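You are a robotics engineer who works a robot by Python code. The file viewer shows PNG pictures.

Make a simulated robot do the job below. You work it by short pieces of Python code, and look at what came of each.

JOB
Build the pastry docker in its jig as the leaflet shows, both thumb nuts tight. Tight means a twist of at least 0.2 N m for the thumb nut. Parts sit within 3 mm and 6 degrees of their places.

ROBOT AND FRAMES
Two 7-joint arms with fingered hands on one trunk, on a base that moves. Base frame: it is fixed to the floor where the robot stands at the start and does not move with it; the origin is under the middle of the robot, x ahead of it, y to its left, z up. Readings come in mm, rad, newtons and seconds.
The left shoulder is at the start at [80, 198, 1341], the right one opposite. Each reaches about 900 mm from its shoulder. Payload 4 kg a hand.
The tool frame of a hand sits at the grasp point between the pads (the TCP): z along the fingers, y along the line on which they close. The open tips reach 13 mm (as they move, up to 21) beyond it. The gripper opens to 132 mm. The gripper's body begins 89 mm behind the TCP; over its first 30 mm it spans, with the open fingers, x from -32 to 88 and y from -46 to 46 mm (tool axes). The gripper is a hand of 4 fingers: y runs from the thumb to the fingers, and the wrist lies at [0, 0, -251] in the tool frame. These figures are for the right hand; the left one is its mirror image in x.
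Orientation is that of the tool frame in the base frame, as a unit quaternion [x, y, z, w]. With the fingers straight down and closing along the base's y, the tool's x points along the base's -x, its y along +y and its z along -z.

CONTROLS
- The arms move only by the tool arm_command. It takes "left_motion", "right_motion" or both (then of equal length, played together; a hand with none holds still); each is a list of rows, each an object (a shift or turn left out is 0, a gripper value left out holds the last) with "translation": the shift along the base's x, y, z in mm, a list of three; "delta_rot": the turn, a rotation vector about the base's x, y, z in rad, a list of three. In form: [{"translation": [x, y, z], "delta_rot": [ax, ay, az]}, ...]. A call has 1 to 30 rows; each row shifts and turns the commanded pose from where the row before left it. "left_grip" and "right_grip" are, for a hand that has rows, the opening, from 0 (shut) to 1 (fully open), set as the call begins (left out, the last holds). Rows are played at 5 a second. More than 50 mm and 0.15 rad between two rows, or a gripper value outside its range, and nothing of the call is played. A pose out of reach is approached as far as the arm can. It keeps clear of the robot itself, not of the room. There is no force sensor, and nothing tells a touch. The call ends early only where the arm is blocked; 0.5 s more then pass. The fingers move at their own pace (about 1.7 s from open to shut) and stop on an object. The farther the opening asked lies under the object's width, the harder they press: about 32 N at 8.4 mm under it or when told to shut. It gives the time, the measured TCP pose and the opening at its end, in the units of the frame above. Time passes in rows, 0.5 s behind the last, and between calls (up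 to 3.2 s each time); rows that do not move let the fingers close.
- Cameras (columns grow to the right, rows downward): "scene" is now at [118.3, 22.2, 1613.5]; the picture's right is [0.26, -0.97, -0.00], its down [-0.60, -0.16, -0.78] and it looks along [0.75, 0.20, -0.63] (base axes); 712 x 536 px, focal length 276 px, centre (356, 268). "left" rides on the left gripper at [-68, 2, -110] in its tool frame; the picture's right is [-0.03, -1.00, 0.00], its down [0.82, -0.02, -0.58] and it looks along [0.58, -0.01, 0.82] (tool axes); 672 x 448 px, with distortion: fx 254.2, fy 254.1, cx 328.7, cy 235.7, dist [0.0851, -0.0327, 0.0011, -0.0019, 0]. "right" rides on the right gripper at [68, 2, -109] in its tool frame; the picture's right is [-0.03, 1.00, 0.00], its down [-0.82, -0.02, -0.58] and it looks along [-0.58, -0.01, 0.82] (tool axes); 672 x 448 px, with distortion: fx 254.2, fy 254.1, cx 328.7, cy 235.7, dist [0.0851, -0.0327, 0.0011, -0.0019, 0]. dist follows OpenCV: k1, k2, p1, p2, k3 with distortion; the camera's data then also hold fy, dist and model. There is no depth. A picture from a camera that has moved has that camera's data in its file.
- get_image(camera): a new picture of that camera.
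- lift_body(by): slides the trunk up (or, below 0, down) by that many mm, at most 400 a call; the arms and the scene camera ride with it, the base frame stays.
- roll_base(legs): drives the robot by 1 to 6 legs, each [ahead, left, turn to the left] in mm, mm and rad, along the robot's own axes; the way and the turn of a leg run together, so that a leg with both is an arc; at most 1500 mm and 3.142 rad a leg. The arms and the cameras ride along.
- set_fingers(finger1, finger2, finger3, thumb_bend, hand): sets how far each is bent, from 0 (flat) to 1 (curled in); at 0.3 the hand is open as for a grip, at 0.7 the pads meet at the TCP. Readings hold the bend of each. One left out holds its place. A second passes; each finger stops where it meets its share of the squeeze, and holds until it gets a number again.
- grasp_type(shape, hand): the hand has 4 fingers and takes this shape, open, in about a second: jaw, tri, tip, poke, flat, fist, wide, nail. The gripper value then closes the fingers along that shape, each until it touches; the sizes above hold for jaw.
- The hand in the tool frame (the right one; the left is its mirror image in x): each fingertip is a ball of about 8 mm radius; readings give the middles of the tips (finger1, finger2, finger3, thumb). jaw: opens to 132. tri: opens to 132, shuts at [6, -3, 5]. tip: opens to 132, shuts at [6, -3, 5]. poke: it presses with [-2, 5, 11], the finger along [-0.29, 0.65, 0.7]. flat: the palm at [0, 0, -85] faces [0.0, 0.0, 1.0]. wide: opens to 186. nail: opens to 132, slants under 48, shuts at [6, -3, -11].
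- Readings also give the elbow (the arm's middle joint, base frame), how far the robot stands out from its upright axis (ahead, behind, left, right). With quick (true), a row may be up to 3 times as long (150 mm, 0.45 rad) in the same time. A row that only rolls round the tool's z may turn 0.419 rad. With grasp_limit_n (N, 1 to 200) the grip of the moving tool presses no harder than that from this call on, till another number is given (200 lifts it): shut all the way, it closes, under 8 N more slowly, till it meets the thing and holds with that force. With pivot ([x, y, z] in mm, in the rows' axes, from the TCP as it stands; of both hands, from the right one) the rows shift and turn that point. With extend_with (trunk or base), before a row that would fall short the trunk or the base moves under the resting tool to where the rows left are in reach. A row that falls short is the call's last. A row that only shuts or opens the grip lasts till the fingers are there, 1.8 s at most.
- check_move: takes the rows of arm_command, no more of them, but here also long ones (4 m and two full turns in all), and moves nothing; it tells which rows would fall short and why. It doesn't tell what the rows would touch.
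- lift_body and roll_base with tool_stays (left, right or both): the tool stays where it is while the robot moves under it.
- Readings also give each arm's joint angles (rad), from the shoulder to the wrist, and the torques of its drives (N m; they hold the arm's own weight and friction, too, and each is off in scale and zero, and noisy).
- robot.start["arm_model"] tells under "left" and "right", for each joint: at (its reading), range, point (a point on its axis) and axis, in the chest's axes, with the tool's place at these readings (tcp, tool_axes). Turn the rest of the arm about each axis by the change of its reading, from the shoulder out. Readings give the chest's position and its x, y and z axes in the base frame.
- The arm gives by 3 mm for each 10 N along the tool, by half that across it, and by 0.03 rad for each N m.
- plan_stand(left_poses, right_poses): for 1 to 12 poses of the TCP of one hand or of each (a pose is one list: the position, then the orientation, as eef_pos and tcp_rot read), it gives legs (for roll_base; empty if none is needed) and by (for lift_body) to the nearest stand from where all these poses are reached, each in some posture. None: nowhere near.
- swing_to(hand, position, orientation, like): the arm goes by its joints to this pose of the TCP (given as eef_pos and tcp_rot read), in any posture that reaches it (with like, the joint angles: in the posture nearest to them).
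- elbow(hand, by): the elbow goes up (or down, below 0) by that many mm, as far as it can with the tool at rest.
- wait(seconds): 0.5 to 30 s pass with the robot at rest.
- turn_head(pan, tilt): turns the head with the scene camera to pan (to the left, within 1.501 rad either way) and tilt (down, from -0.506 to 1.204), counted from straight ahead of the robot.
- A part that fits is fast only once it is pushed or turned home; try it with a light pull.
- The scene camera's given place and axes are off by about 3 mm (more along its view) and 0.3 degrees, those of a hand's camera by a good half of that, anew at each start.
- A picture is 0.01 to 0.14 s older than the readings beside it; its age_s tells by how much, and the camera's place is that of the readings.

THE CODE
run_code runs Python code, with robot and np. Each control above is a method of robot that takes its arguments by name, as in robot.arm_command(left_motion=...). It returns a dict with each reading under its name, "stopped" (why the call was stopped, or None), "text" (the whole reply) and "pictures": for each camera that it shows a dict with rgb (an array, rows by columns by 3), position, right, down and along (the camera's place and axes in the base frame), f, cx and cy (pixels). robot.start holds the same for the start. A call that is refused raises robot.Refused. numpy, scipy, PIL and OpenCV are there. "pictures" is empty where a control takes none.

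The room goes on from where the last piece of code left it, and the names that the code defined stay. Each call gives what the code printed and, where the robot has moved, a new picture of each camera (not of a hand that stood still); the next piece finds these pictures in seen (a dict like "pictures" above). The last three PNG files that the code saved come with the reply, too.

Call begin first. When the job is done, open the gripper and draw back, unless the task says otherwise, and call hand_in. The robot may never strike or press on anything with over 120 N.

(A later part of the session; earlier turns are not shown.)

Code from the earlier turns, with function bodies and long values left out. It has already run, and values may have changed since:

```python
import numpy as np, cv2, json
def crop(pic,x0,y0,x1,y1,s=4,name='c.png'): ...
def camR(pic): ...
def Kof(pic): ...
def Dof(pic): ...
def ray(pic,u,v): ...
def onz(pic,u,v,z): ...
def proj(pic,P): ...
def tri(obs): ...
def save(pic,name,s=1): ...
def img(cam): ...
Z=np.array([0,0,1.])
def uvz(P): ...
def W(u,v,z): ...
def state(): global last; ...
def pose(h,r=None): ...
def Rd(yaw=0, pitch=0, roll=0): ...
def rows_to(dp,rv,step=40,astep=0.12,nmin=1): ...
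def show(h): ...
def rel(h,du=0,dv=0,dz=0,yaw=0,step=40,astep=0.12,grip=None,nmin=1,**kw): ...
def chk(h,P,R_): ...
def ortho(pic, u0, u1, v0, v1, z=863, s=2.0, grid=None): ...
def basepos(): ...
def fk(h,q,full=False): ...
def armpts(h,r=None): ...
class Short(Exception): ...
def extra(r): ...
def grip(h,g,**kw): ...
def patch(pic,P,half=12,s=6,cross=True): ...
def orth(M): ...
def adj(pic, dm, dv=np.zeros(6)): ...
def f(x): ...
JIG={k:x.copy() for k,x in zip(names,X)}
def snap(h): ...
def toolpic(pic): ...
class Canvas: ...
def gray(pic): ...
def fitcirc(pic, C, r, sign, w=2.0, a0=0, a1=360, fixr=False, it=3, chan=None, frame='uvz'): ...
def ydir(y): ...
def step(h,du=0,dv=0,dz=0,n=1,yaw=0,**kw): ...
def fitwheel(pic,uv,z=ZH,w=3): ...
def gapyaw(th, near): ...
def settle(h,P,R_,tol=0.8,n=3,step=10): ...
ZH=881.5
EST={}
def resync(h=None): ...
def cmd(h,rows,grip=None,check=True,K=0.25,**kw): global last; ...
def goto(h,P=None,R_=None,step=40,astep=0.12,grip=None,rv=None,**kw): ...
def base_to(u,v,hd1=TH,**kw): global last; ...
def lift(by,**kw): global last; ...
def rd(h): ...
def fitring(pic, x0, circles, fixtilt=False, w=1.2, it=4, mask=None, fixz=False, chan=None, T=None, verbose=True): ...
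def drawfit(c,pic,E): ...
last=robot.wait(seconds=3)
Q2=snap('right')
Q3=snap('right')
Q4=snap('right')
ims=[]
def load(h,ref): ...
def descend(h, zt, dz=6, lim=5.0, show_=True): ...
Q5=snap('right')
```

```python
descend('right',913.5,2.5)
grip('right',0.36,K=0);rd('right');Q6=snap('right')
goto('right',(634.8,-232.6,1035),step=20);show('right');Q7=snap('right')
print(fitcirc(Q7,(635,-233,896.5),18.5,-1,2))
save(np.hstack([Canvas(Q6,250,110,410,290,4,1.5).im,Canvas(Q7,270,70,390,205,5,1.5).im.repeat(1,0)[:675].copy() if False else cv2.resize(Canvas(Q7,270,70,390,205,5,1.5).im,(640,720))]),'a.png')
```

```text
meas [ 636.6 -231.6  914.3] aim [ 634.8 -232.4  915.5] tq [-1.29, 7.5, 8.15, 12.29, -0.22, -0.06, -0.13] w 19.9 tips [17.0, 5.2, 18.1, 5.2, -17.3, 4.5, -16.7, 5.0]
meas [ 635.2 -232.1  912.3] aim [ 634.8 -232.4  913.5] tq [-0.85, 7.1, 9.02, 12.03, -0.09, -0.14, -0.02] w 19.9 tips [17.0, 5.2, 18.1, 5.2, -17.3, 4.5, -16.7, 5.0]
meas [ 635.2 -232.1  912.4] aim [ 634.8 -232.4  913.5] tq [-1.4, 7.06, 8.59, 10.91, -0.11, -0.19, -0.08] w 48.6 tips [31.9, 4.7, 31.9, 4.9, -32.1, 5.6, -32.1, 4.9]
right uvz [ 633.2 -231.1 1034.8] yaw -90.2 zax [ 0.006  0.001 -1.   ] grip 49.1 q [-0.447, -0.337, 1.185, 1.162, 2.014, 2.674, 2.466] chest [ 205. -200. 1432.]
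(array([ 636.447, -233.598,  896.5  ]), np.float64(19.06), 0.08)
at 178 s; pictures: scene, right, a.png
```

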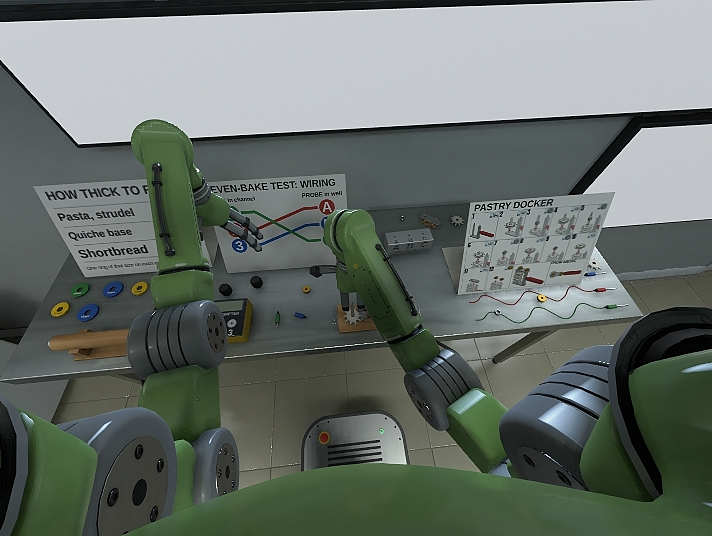

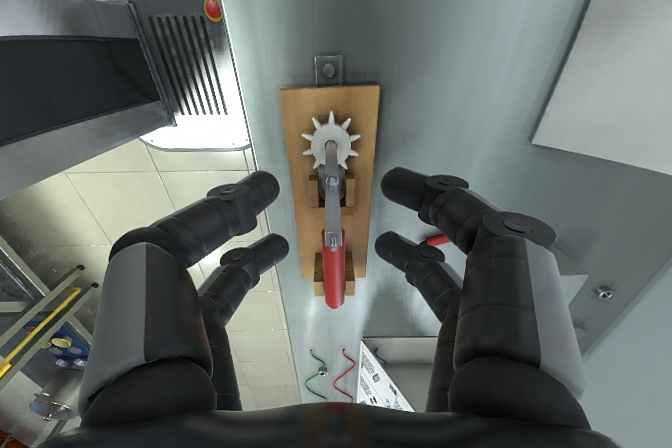

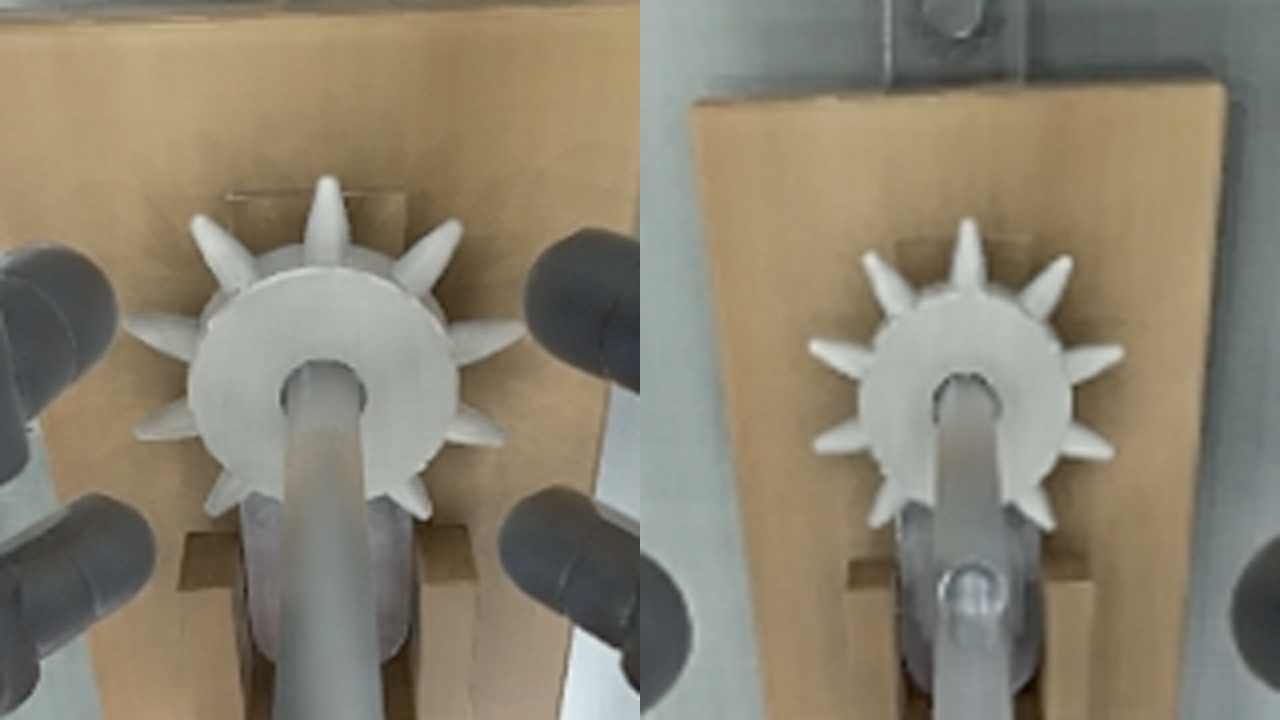

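```python
AX=np.array([634.9,-232.7])
goto('right',(620,-400,1050),Rd(-60))
goto('right',(605,-645,1000),Rd(-60),grip=0.25);show('right')
P=snap('right');PS1=P
save(ortho(P,560,680,-720,-600,881.5,7,grid=10),'a.png')
```

```text
off the aim by [ 0.4 -4.6 -0.6] [-0.001  0.006 -0.001]
right uvz [ 605.4 -649.6  999.4] yaw -60.0 zax [-0.006  0.003 -1.   ] grip 32.2 q [0.66, -0.326, 1.288, 0.88, 2.278, 2.335, 1.091] chest [ 205. -203. 1432.]
at 182 s; pictures: scene, right, a.png
```

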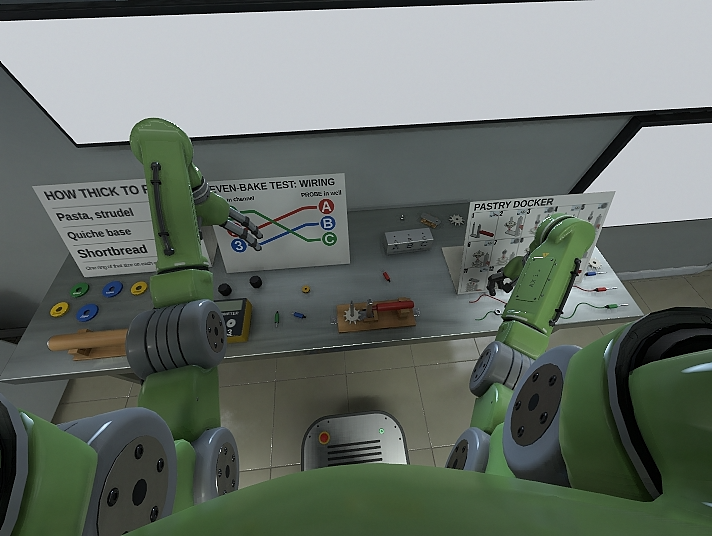

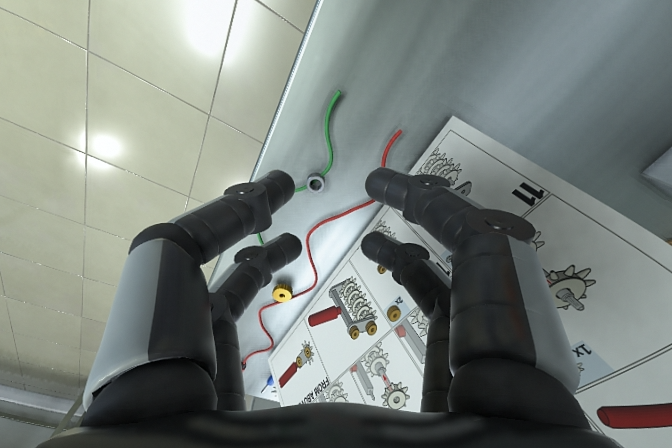

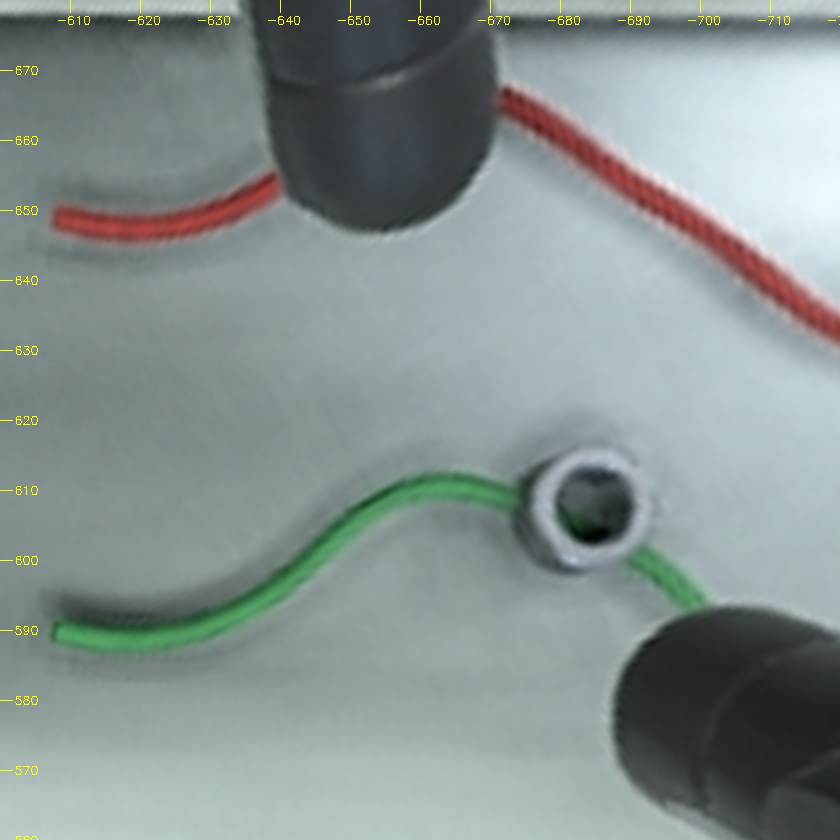

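```python
def fitspacer(pic,uv,z=881.5,w=2):
    C,r,e=fitcirc(pic,(uv[0],uv[1],z),5.5,1,w,fixr=True)
    C,r,e=fitcirc(pic,C,5.5,1,1.0)
    C2,r2,e2=fitcirc(pic,C,8.6,0,1.0)
    print('spacer hole',C.round(2),r,e,'outer',C2.round(2),r2,e2);return C
C=fitspacer(P,(607.5,-684.7))
y=-110;T0=C-18*ydir(y)
goto('right',(T0[0],T0[1],915),Rd(y),step=20,grip=0.21);rd('right')
P=snap('right');PS2=P;C=fitspacer(P,C)
c=Canvas(P,280,170,380,280,9,1.3);c.circ(W(*C),5.5);c.circ(W(*C),8.7);c.circ(W(*C)-10*Z,8.7,(0,0,255));c.save('a.png')
```

```text
spacer hole [ 607.78 -684.93  881.5 ] 5.69 0.09 outer [ 607.4  -684.49  881.5 ] 8.29 0.18
meas [ 616.3 -668.4  914.9] aim [ 614.5 -668.1  915. ] tq [-1.24, 8.83, 9.21, 11.29, -0.12, 0.0, -0.03] w 27.3 tips [22.6, 4.9, 21.3, 5.3, -22.2, 4.7, -21.6, 5.5]
spacer hole [ 608.91 -684.28  881.5 ] 5.69 0.09 outer [ 608.68 -683.91  881.5 ] 8.69 0.16
at 184 s; pictures: scene, right, a.png
```

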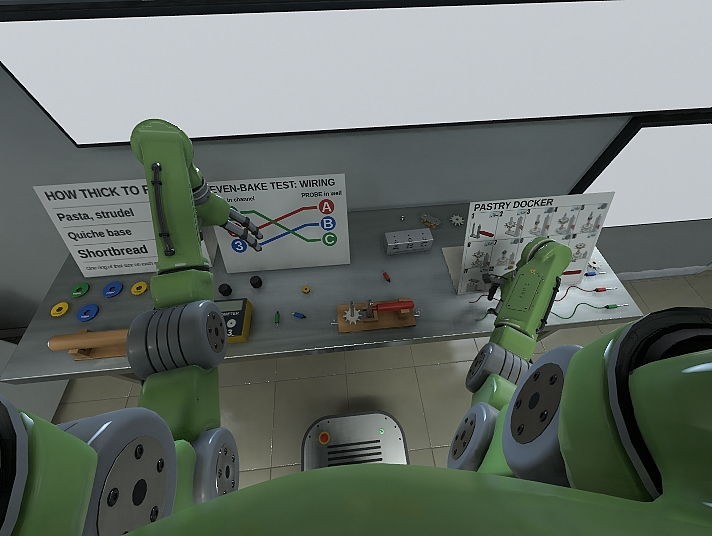

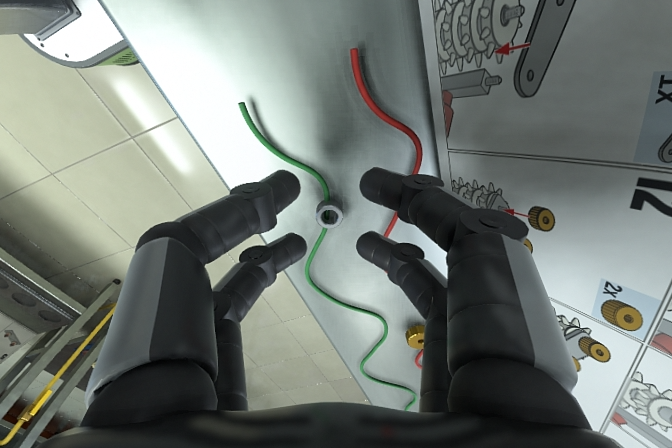

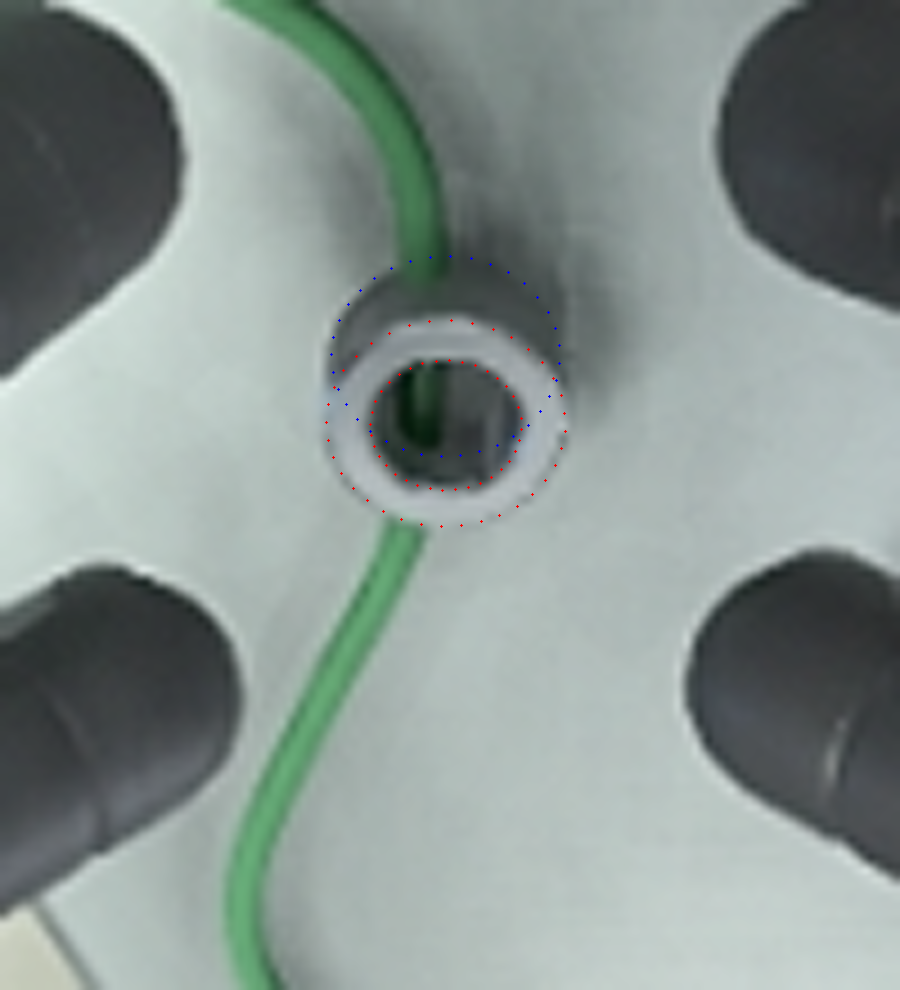

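```python
SP=[(5.68,0,1,0,360),(8.7,0,0,-70,70)]
def center(h,x,want,gain=1.0,**kw):
    # shift the hand level so that a thing at x (tool frame) comes to want
    d=EST[h][1].apply([x[0]-want[0],x[1]-want[1],0])*gain;d[2]=0
    cmd(h,[{'translation':d.tolist()}],check=False,**kw);return d
T0=C-18*ydir(y)
goto('right',(T0[0],T0[1],890),Rd(y),step=8);rd('right')
P=snap('right');x,E=fitring(P,(-18,0,EST['right'][0][2]-881.5,0,0),SP,fixtilt=True,fixz=True,w=2)
center('right',x,(-18,0));descend('right',884.7,2.7)
P=snap('right');x,E=fitring(P,(-18,0,3.2,0,0),SP,fixtilt=True,fixz=True,w=2)
c=Canvas(P,280,190,380,290,9,1.3);drawfit(c,P,E);c.save('a.png')
```

```text
meas [ 613.9 -666.2  891. ] aim [ 614.8 -667.1  890.2] tq [-1.88, 8.18, 9.21, 11.76, -0.04, -0.14, -0.09] w 27.3 tips [22.6, 4.9, 21.3, 5.3, -22.2, 4.7, -21.6, 5.5]
in hand [-18.82   0.39   8.75  -0.    -0.  ] med px 0.32
meas [ 614.1 -666.4  885.3] aim [ 614.6 -668.1  887.5] tq [-1.77, 8.56, 9.27, 12.06, -0.22, -0.06, -0.15] w 27.3 tips [22.6, 4.9, 21.3, 5.3, -22.2, 4.7, -21.6, 5.5]
meas [ 615.  -668.4  884.1] aim [ 614.6 -668.1  884.8] tq [-0.8, 7.89, 8.8, 9.67, -0.2, -0.05, -0.08] w 27.4 tips [22.6, 4.9, 20.7, 4.6, -22.2, 4.7, -21.6, 5.5]
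in hand [-18.48   0.1    3.2    0.    -0.  ] med px 0.31
at 187 s; pictures: scene, right, a.png
```

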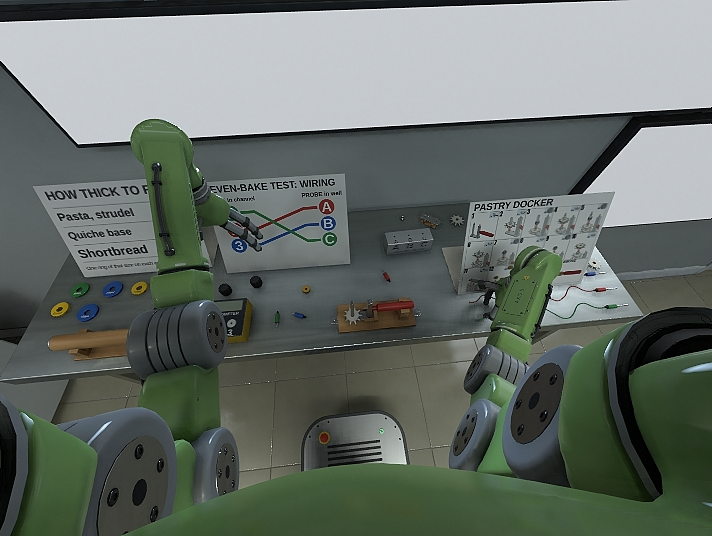

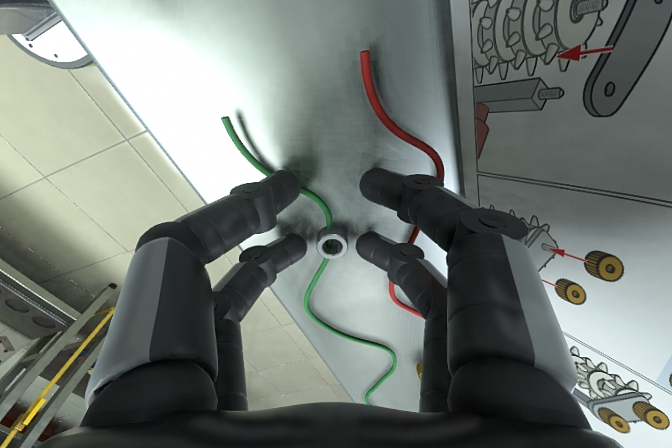

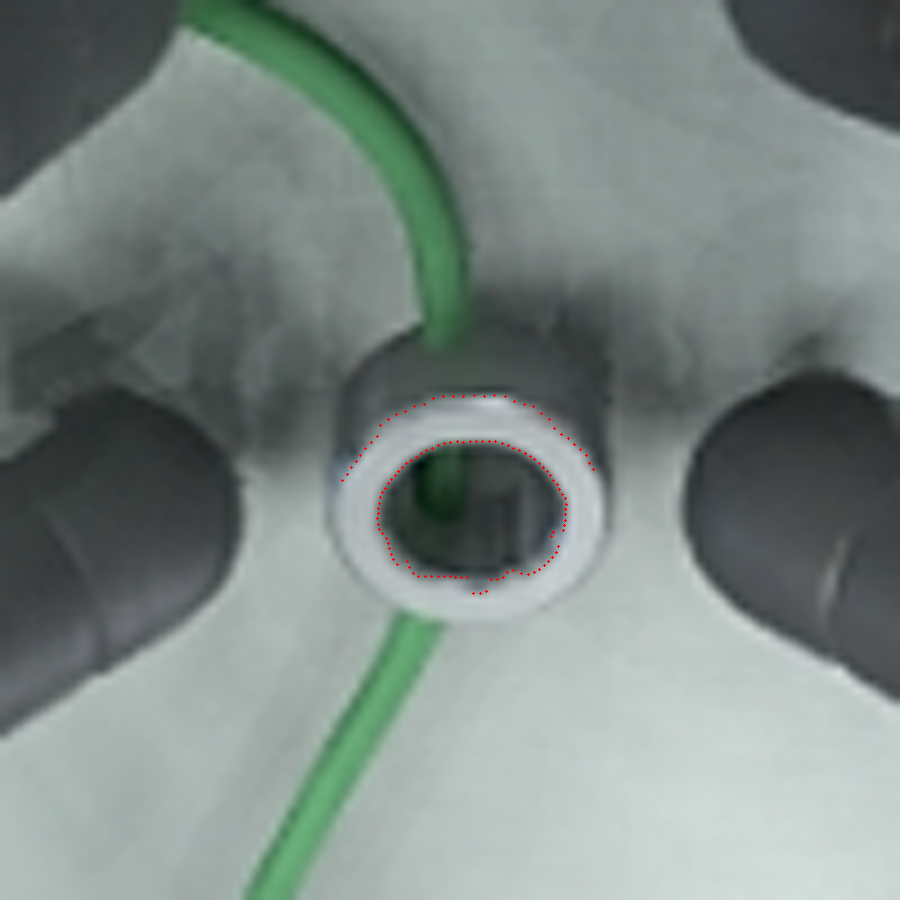

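```python
step('right',dz=0.5,K=0)
grip('right',0.0,grasp_limit_n=8,K=0);step('right',n=3,K=0);rd('right');P5=snap('right')
step('right',dz=20,n=4);rd('right');P6=snap('right')
save(np.hstack([Canvas(q,280,160,380,290,7,1.5).im for q in (P5,P6)]),'a.png')
for q in (P5,P6): x,E=fitring(q,(-18,0,4,0,0),SP,w=2)
```

```text
meas [ 613.7 -668.4  883.8] aim [ 614.6 -668.1  885.3] tq [-0.95, 8.07, 9.02, 11.6, -0.21, -0.07, -0.09] w 2.6 tips [6.4, 5.4, 14.4, 5.5, -13.6, 5.1, -4.5, 4.5]
meas [ 614.3 -668.8  904.2] aim [ 614.6 -668.3  905. ] tq [-1.41, 8.7, 9.41, 10.71, -0.23, 0.01, -0.14] w 2.7 tips [6.4, 5.4, 14.4, 5.5, -13.6, 5.1, -4.5, 4.5]
in hand [-19.27  -0.32   3.43   1.54  -6.16] med px 0.21
in hand [-17.95  -0.27   1.9    1.9   -7.31] med px 0.17
at 191 s; pictures: scene, right, a.png
```

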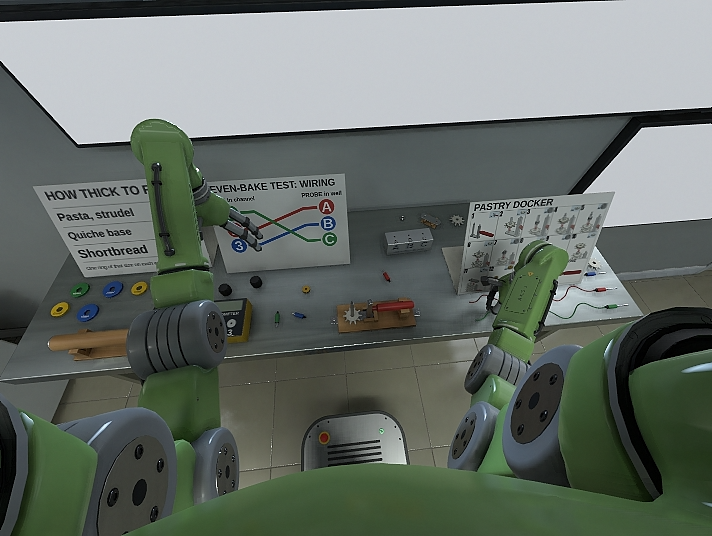

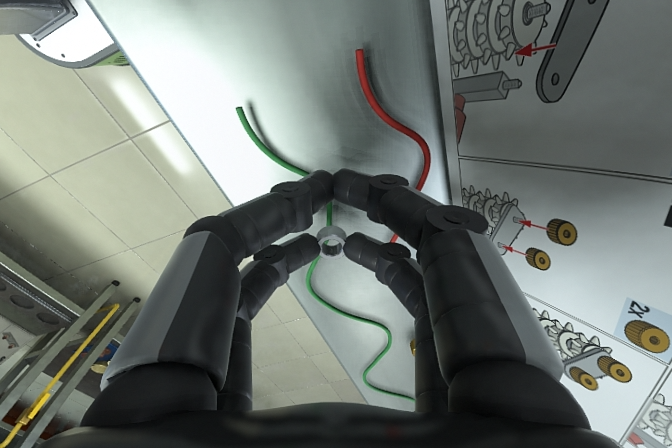

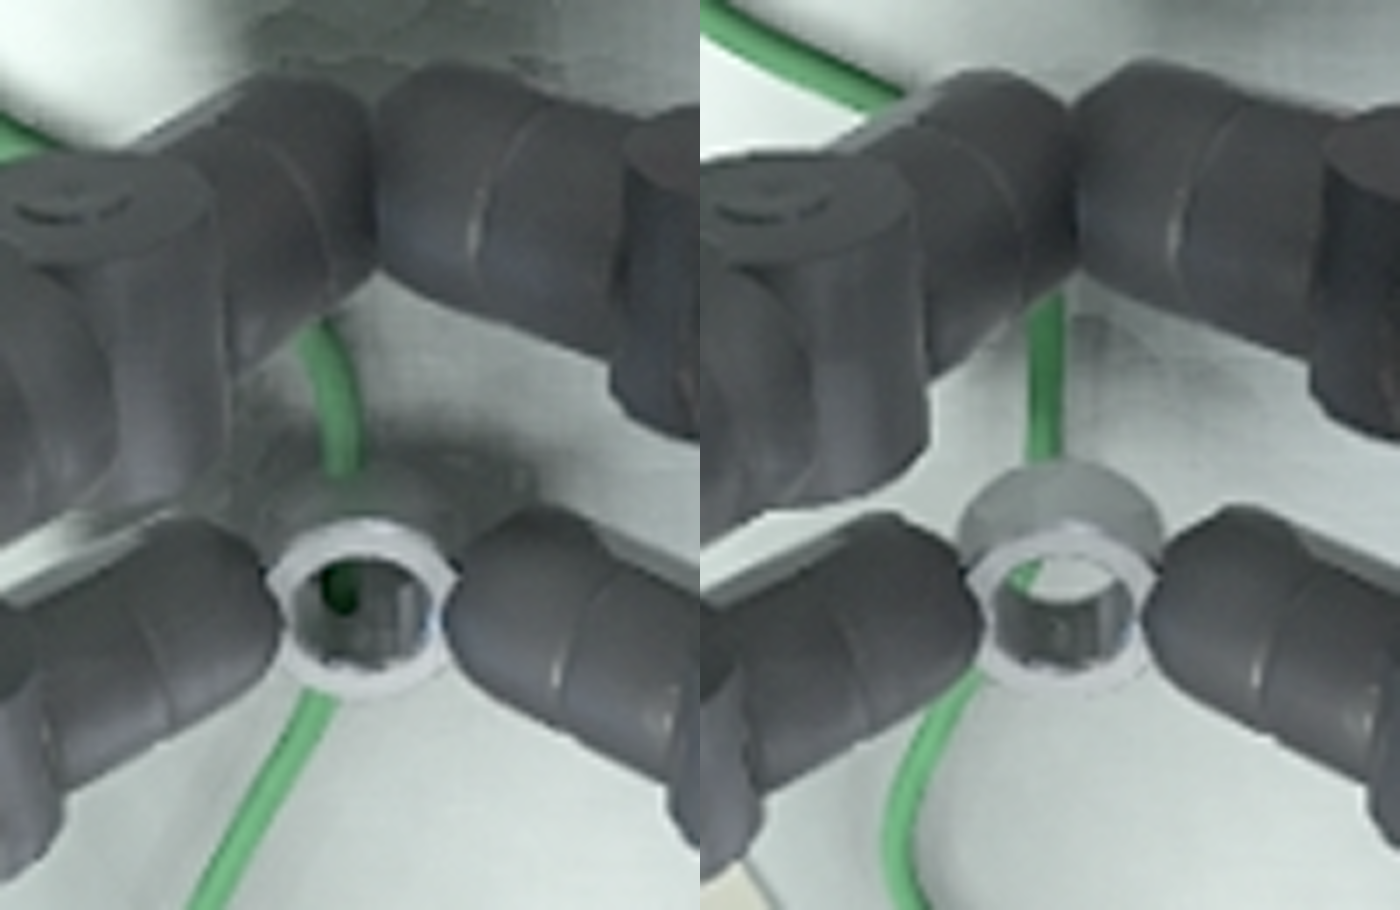

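```python
xs,E=fitring(P6,(-18,0,3.0,0,0),SP,w=2,fixtilt=True,fixz=True)
goto('right',(605,-640,1045),Rd(-90),step=25)
goto('right',(635,-300,1045),Rd(-90),step=30)
def over(target,x,yaw):
    o=uvz(Rd(yaw).apply([x[0],x[1],0]));return np.array([target[0]-o[0],target[1]-o[1]])
T0=over(AX,xs,-90)
goto('right',(T0[0],T0[1],1035),Rd(-90),step=20);step('right',n=2);rd('right')
goto('right',(T0[0],T0[1],1020),Rd(-90),step=8);rd('right')
Q1=snap('right');x,E=fitring(Q1,xs,SP,fixtilt=True,fixz=True)
c=Canvas(Q1,270,80,390,290,5,1.3)
for k in 'AB': c.circ(W(*JIG[k]),3,n=16);c.circ(W(*JIG[k])-14*Z,5,n=16,col=(0,255,0))
c.circ(W(*AX,898.5),18.5,(0,0,255))
c.save('a.png')
```

```text
in hand [-19.39  -0.3    3.    -0.    -0.  ] med px 0.16
meas [ 634.1 -213.1 1035. ] aim [ 634.7 -213.2 1035. ] tq [-0.65, 7.52, 9.85, 10.41, -0.14, -0.06, -0.12] w 2.7 tips [6.4, 5.4, 14.0, 3.3, -14.6, 3.9, -4.5, 4.5]
meas [ 634.1 -213.9 1020.2] aim [ 634.9 -213.5 1020. ] tq [-0.93, 6.97, 8.72, 11.16, -0.06, -0.09, -0.12] w 2.7 tips [6.4, 5.4, 14.0, 3.3, -14.6, 3.9, -4.5, 4.5]
in hand [-19.48  -0.07   3.    -0.    -0.  ] med px 0.16
at 199 s; pictures: scene, right, a.png
```

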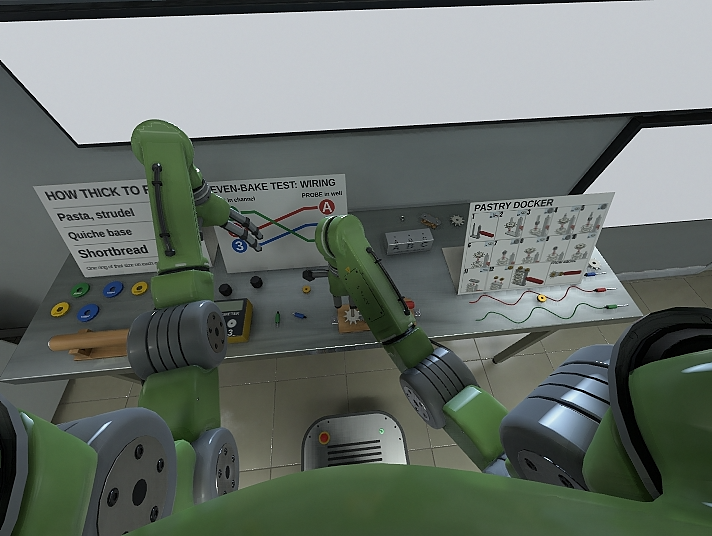

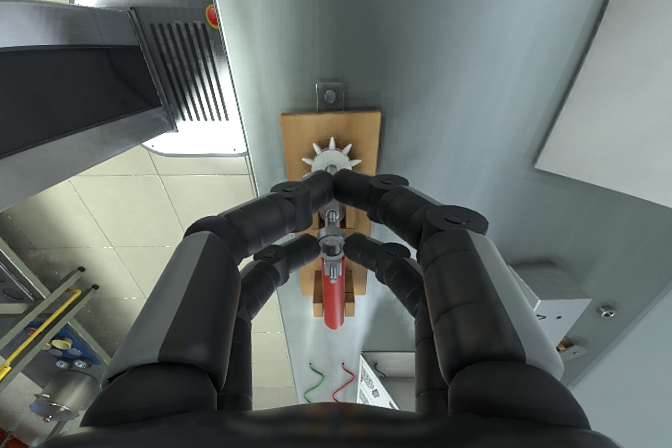

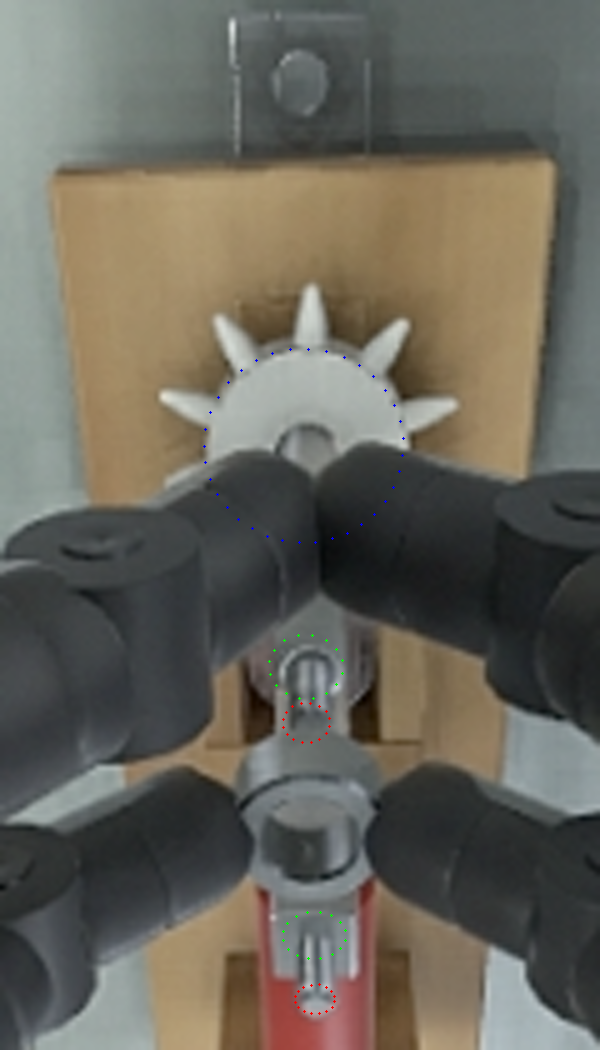

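```python
goto('right',(T0[0]+0.2,T0[1]-0.3,1007),Rd(-90),step=8);rd('right')
ims=[snap('right')]
descend('right',998,4.5);ims.append(snap('right'))
descend('right',994,4);ims.append(snap('right'))
save(np.hstack([Canvas(q,305,210,360,290,8,1.5).im for q in ims]),'a.png')
```

```text
meas [ 638.  -213.9 1007.1] aim [ 636.  -213.7 1007. ] tq [-1.72, 7.57, 9.37, 11.81, 0.02, -0.11, -0.03] w 2.7 tips [6.4, 5.4, 14.0, 3.3, -14.6, 3.9, -4.5, 4.5]
meas [ 636.6 -213.3 1001.1] aim [ 636.  -213.7 1002.5] tq [-1.31, 6.9, 9.71, 11.67, -0.28, 0.04, -0.21] w 2.7 tips [6.4, 5.4, 14.0, 3.3, -14.6, 3.9, -4.5, 4.5]
meas [ 635.8 -215.6  997. ] aim [ 636.  -213.7  998. ] tq [-1.46, 7.5, 9.28, 12.19, -0.03, -0.19, -0.07] w 2.7 tips [6.4, 5.4, 14.0, 3.3, -14.6, 3.9, -4.5, 4.5]
meas [ 635.8 -212.5  993.9] aim [ 636.  -213.7  994. ] tq [-0.52, 6.74, 9.41, 11.29, -0.06, -0.08, 0.0] w 2.7 tips [6.4, 5.4, 14.0, 3.3, -14.6, 3.9, -4.5, 4.5]
at 202 s; pictures: scene, right, a.png
```

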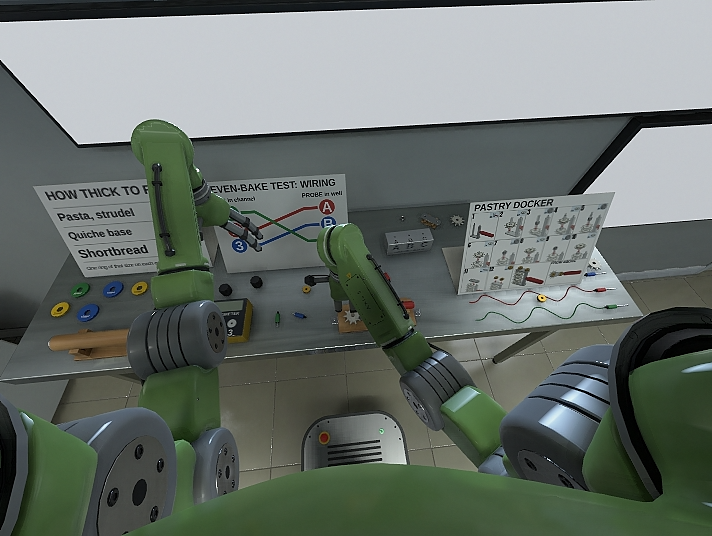

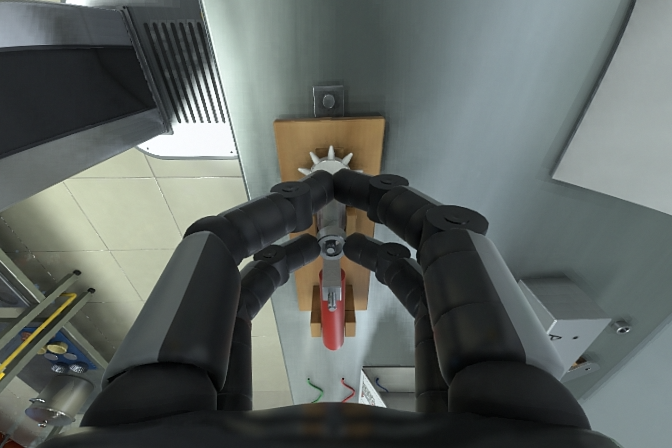

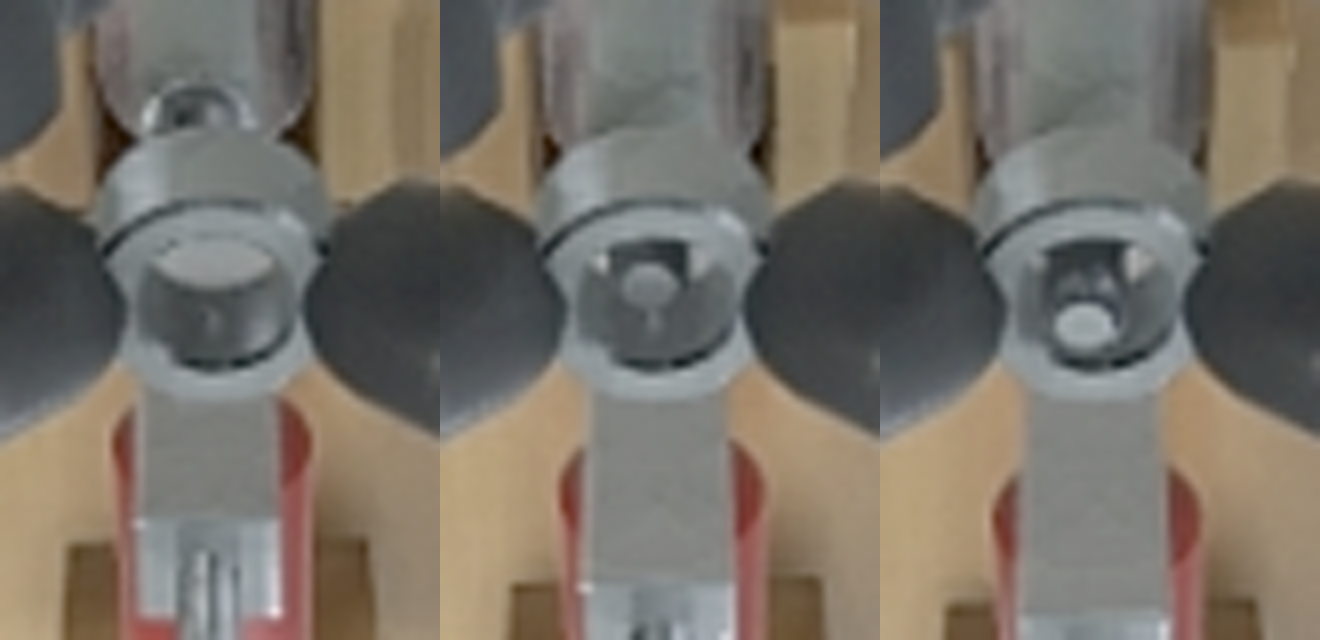

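```python
step('right',du=-0.9,dv=-0.7,K=0);rd('right');ims=[snap('right')]
ok=descend('right',988,2);ims.append(snap('right'))
if ok: ok=descend('right',979,3);ims.append(snap('right'))
save(np.hstack([Canvas(q,305,210,360,290,8,1.5).im for q in ims]),'a.png')
```

```text
meas [ 634.3 -213.6  993.4] aim [ 635.1 -214.4  994. ] tq [-0.79, 7.49, 9.32, 11.74, -0.05, -0.16, -0.04] w 2.7 tips [6.4, 5.4, 14.0, 3.3, -14.6, 3.9, -4.5, 4.5]
meas [ 635.  -214.7  991.2] aim [ 635.1 -214.4  992. ] tq [-1.09, 7.63, 9.08, 10.51, -0.04, -0.19, -0.17] w 2.7 tips [6.4, 5.4, 14.0, 3.3, -14.6, 3.9, -4.5, 4.5]
meas [ 633.3 -214.9  989.7] aim [ 635.1 -214.4  990. ] tq [-0.75, 6.81, 9.21, 11.18, -0.07, -0.08, 0.01] w 2.7 tips [6.4, 5.4, 14.0, 3.3, -14.6, 3.9, -4.5, 4.5]
meas [ 633.5 -214.1  987.5] aim [ 635.1 -214.4  988. ] tq [-1.75, 7.28, 9.23, 10.7, 0.0, 0.0, 0.0] w 2.7 tips [6.4, 5.4, 14.0, 3.3, -14.6, 3.9, -4.5, 4.5]
meas [ 633.1 -213.1  984.6] aim [ 635.1 -214.4  985. ] tq [-1.69, 7.24, 8.79, 12.13, 0.05, -0.12, -0.03] w 2.7 tips [6.4, 5.4, 14.0, 3.3, -14.6, 3.9, -4.5, 4.5]
meas [ 634.1 -214.1  981.4] aim [ 635.1 -214.4  982. ] tq [-1.18, 7.37, 8.17, 12.04, -0.02, -0.11, -0.02] w 2.7 tips [6.4, 5.4, 14.0, 3.3, -14.6, 3.9, -4.5, 4.5]
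meas [ 633.6 -215.   977.5] aim [ 635.1 -214.4  979. ] tq [-1.22, 7.95, 9.39, 10.78, -0.1, -0.09, -0.01] w 2.7 tips [6.4, 5.4, 14.0, 3.3, -14.6, 3.9, -4.5, 4.5]
at 206 s; pictures: scene, right, a.png
```

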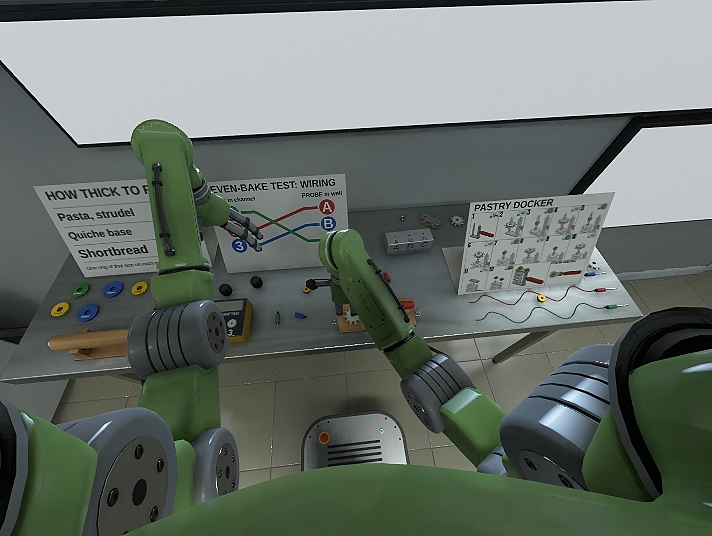

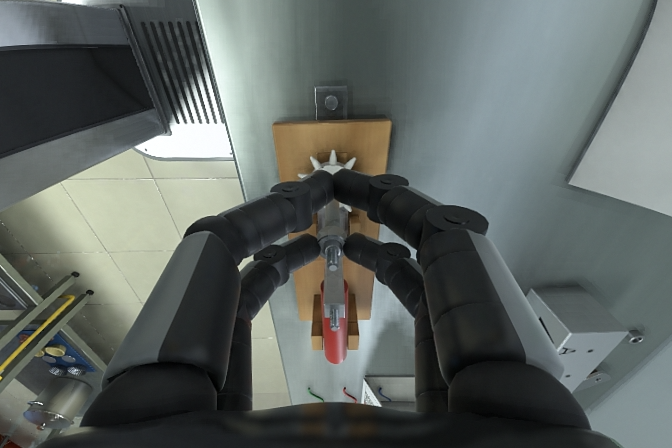

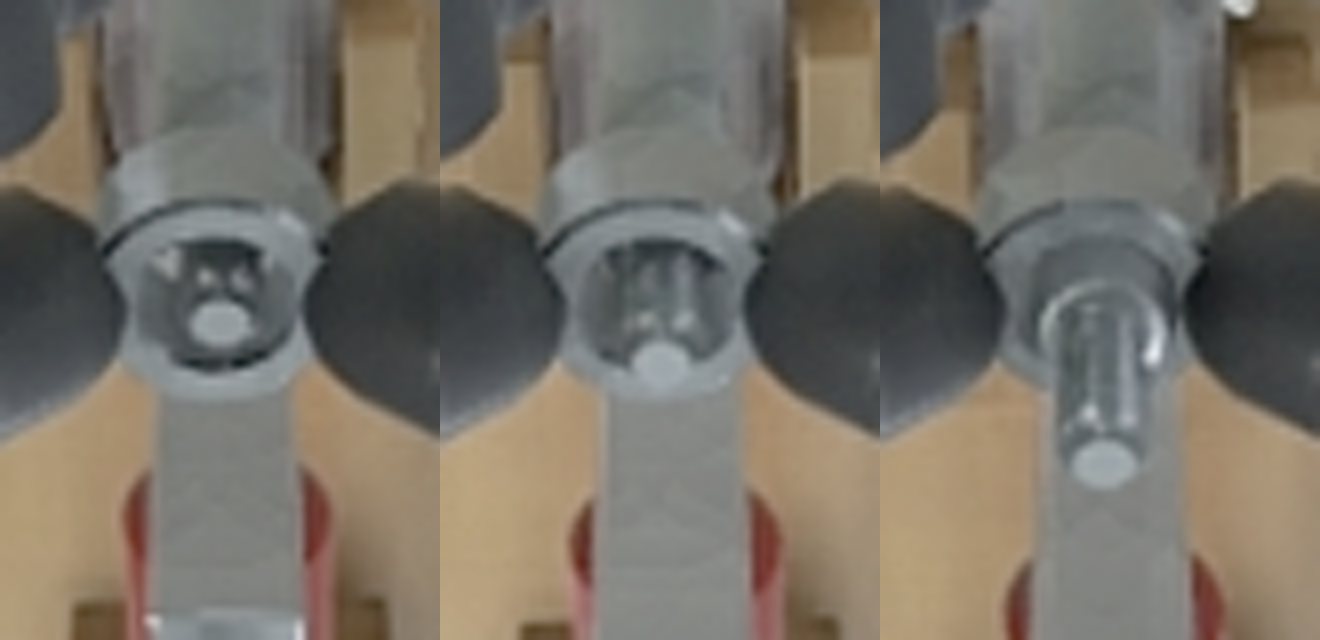

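```python
step('right',du=0.4,K=0)
ok=descend('right',914,8,show_=False);rd('right');Q5=snap('right')
if ok:
    grip('right',0.25,K=0);Q6=snap('right')
    goto('right',(635.2,-214.4,1040),step=20);Q7=snap('right')
    save(np.hstack([Canvas(Q5,280,170,380,330,5,1.5).im,Canvas(Q6,280,170,380,330,5,1.5).im,Canvas(Q7,290,110,370,210,8,1.3).im[:,80:560]]),'a.png')
```

```text
meas [ 635.  -213.   914.5] aim [ 635.5 -214.4  914. ] tq [-1.54, 7.93, 8.24, 11.14, -0.12, -0.04, -0.08] w 2.7 tips [6.4, 5.4, 14.0, 3.3, -14.6, 3.9, -4.5, 4.5]
at 217 s; pictures: scene, right, a.png
```

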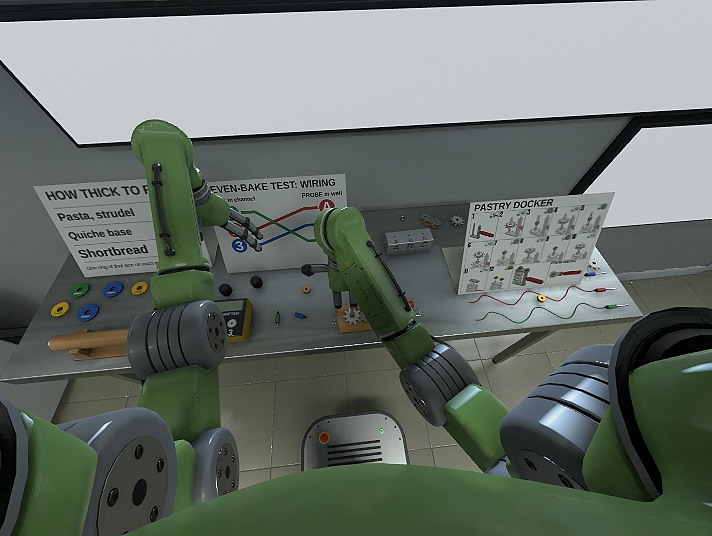

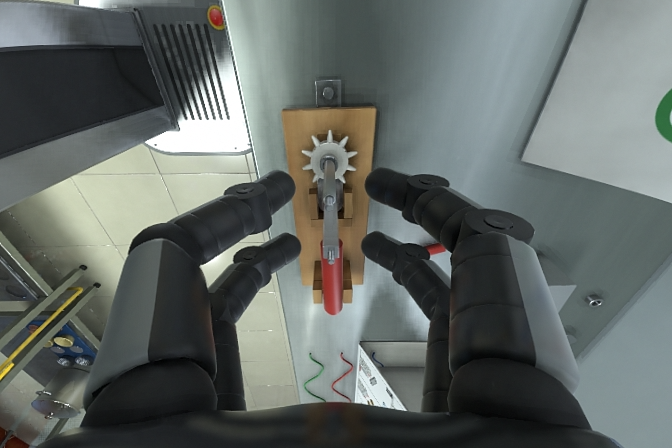

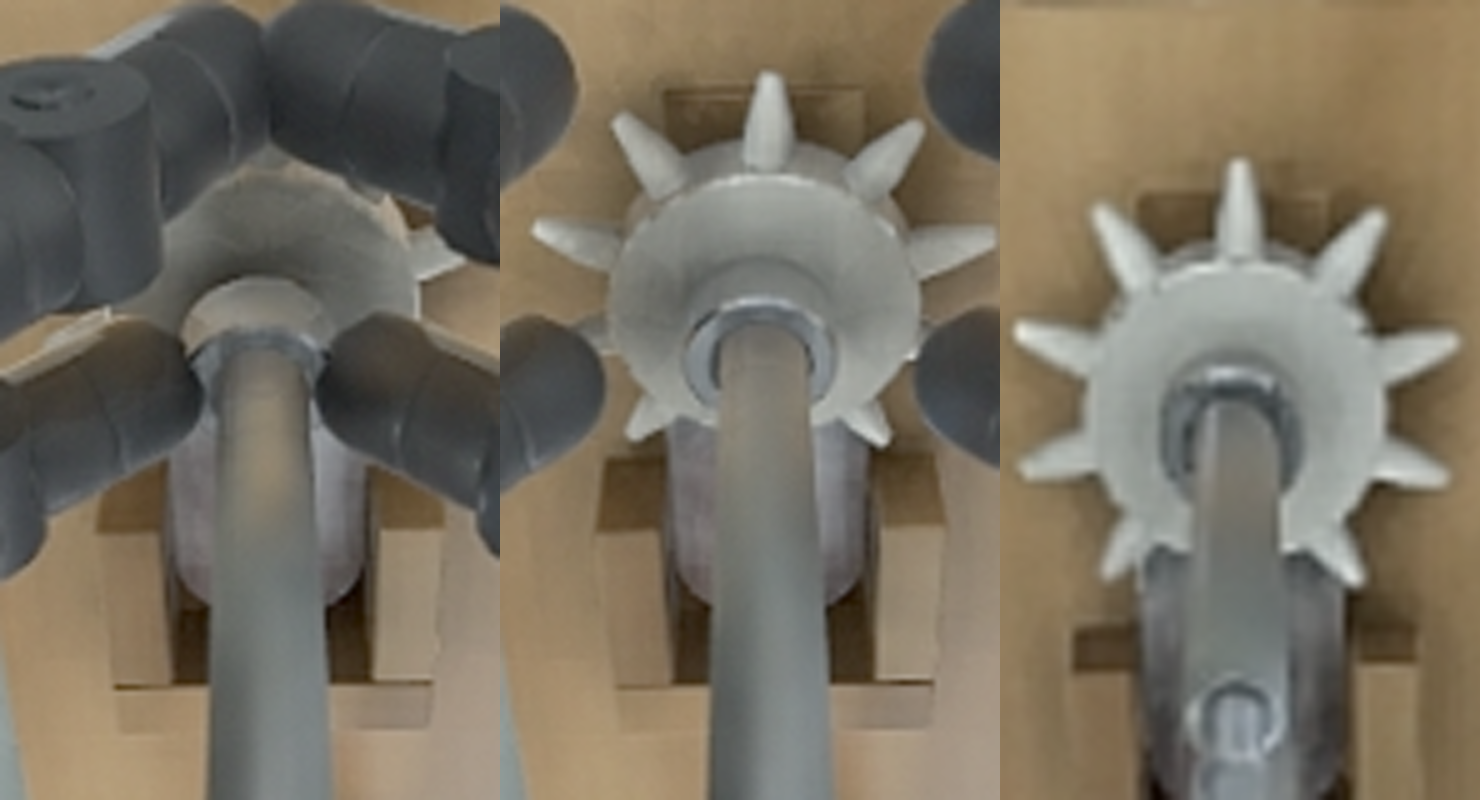

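```python
goto('left',(690,20,1100))
goto('right',(630,-400,1060),Rd(-60),grip=0.42)
base_to(200,-850)
show('right');show('left')
goto('right',(700,-1090,1040),Rd(0));show('right')
P=snap('right')
save(ortho(P,660,860,-1160,-960,ZH,4.5,grid=20),'a.png')
```

```text
base [ 190.668 -843.859    0.579]
right uvz [  617.  -1047.7  1057.3] yaw -60.9 zax [-0.001  0.001 -1.   ] grip 54.8 q [-0.002, -0.656, 1.574, 1.051, 2.089, 2.585, 1.567] chest [ 195. -845. 1431.]
left uvz [ 682.1 -633.3 1100. ] yaw 179.0 zax [-0.002  0.001 -1.   ] grip 131.8 q [0.058, -0.337, 1.58, 0.777, 1.162, -2.714, -0.466] chest [ 195. -845. 1431.]
right uvz [  701.7 -1089.8  1042.5] yaw -0.1 zax [ 0.002 -0.001 -1.   ] grip 54.8 q [0.093, -0.239, 1.459, 0.641, 2.258, 2.361, 0.579] chest [ 195. -843. 1430.]
at 227 s; pictures: scene, right, left, a.png
```

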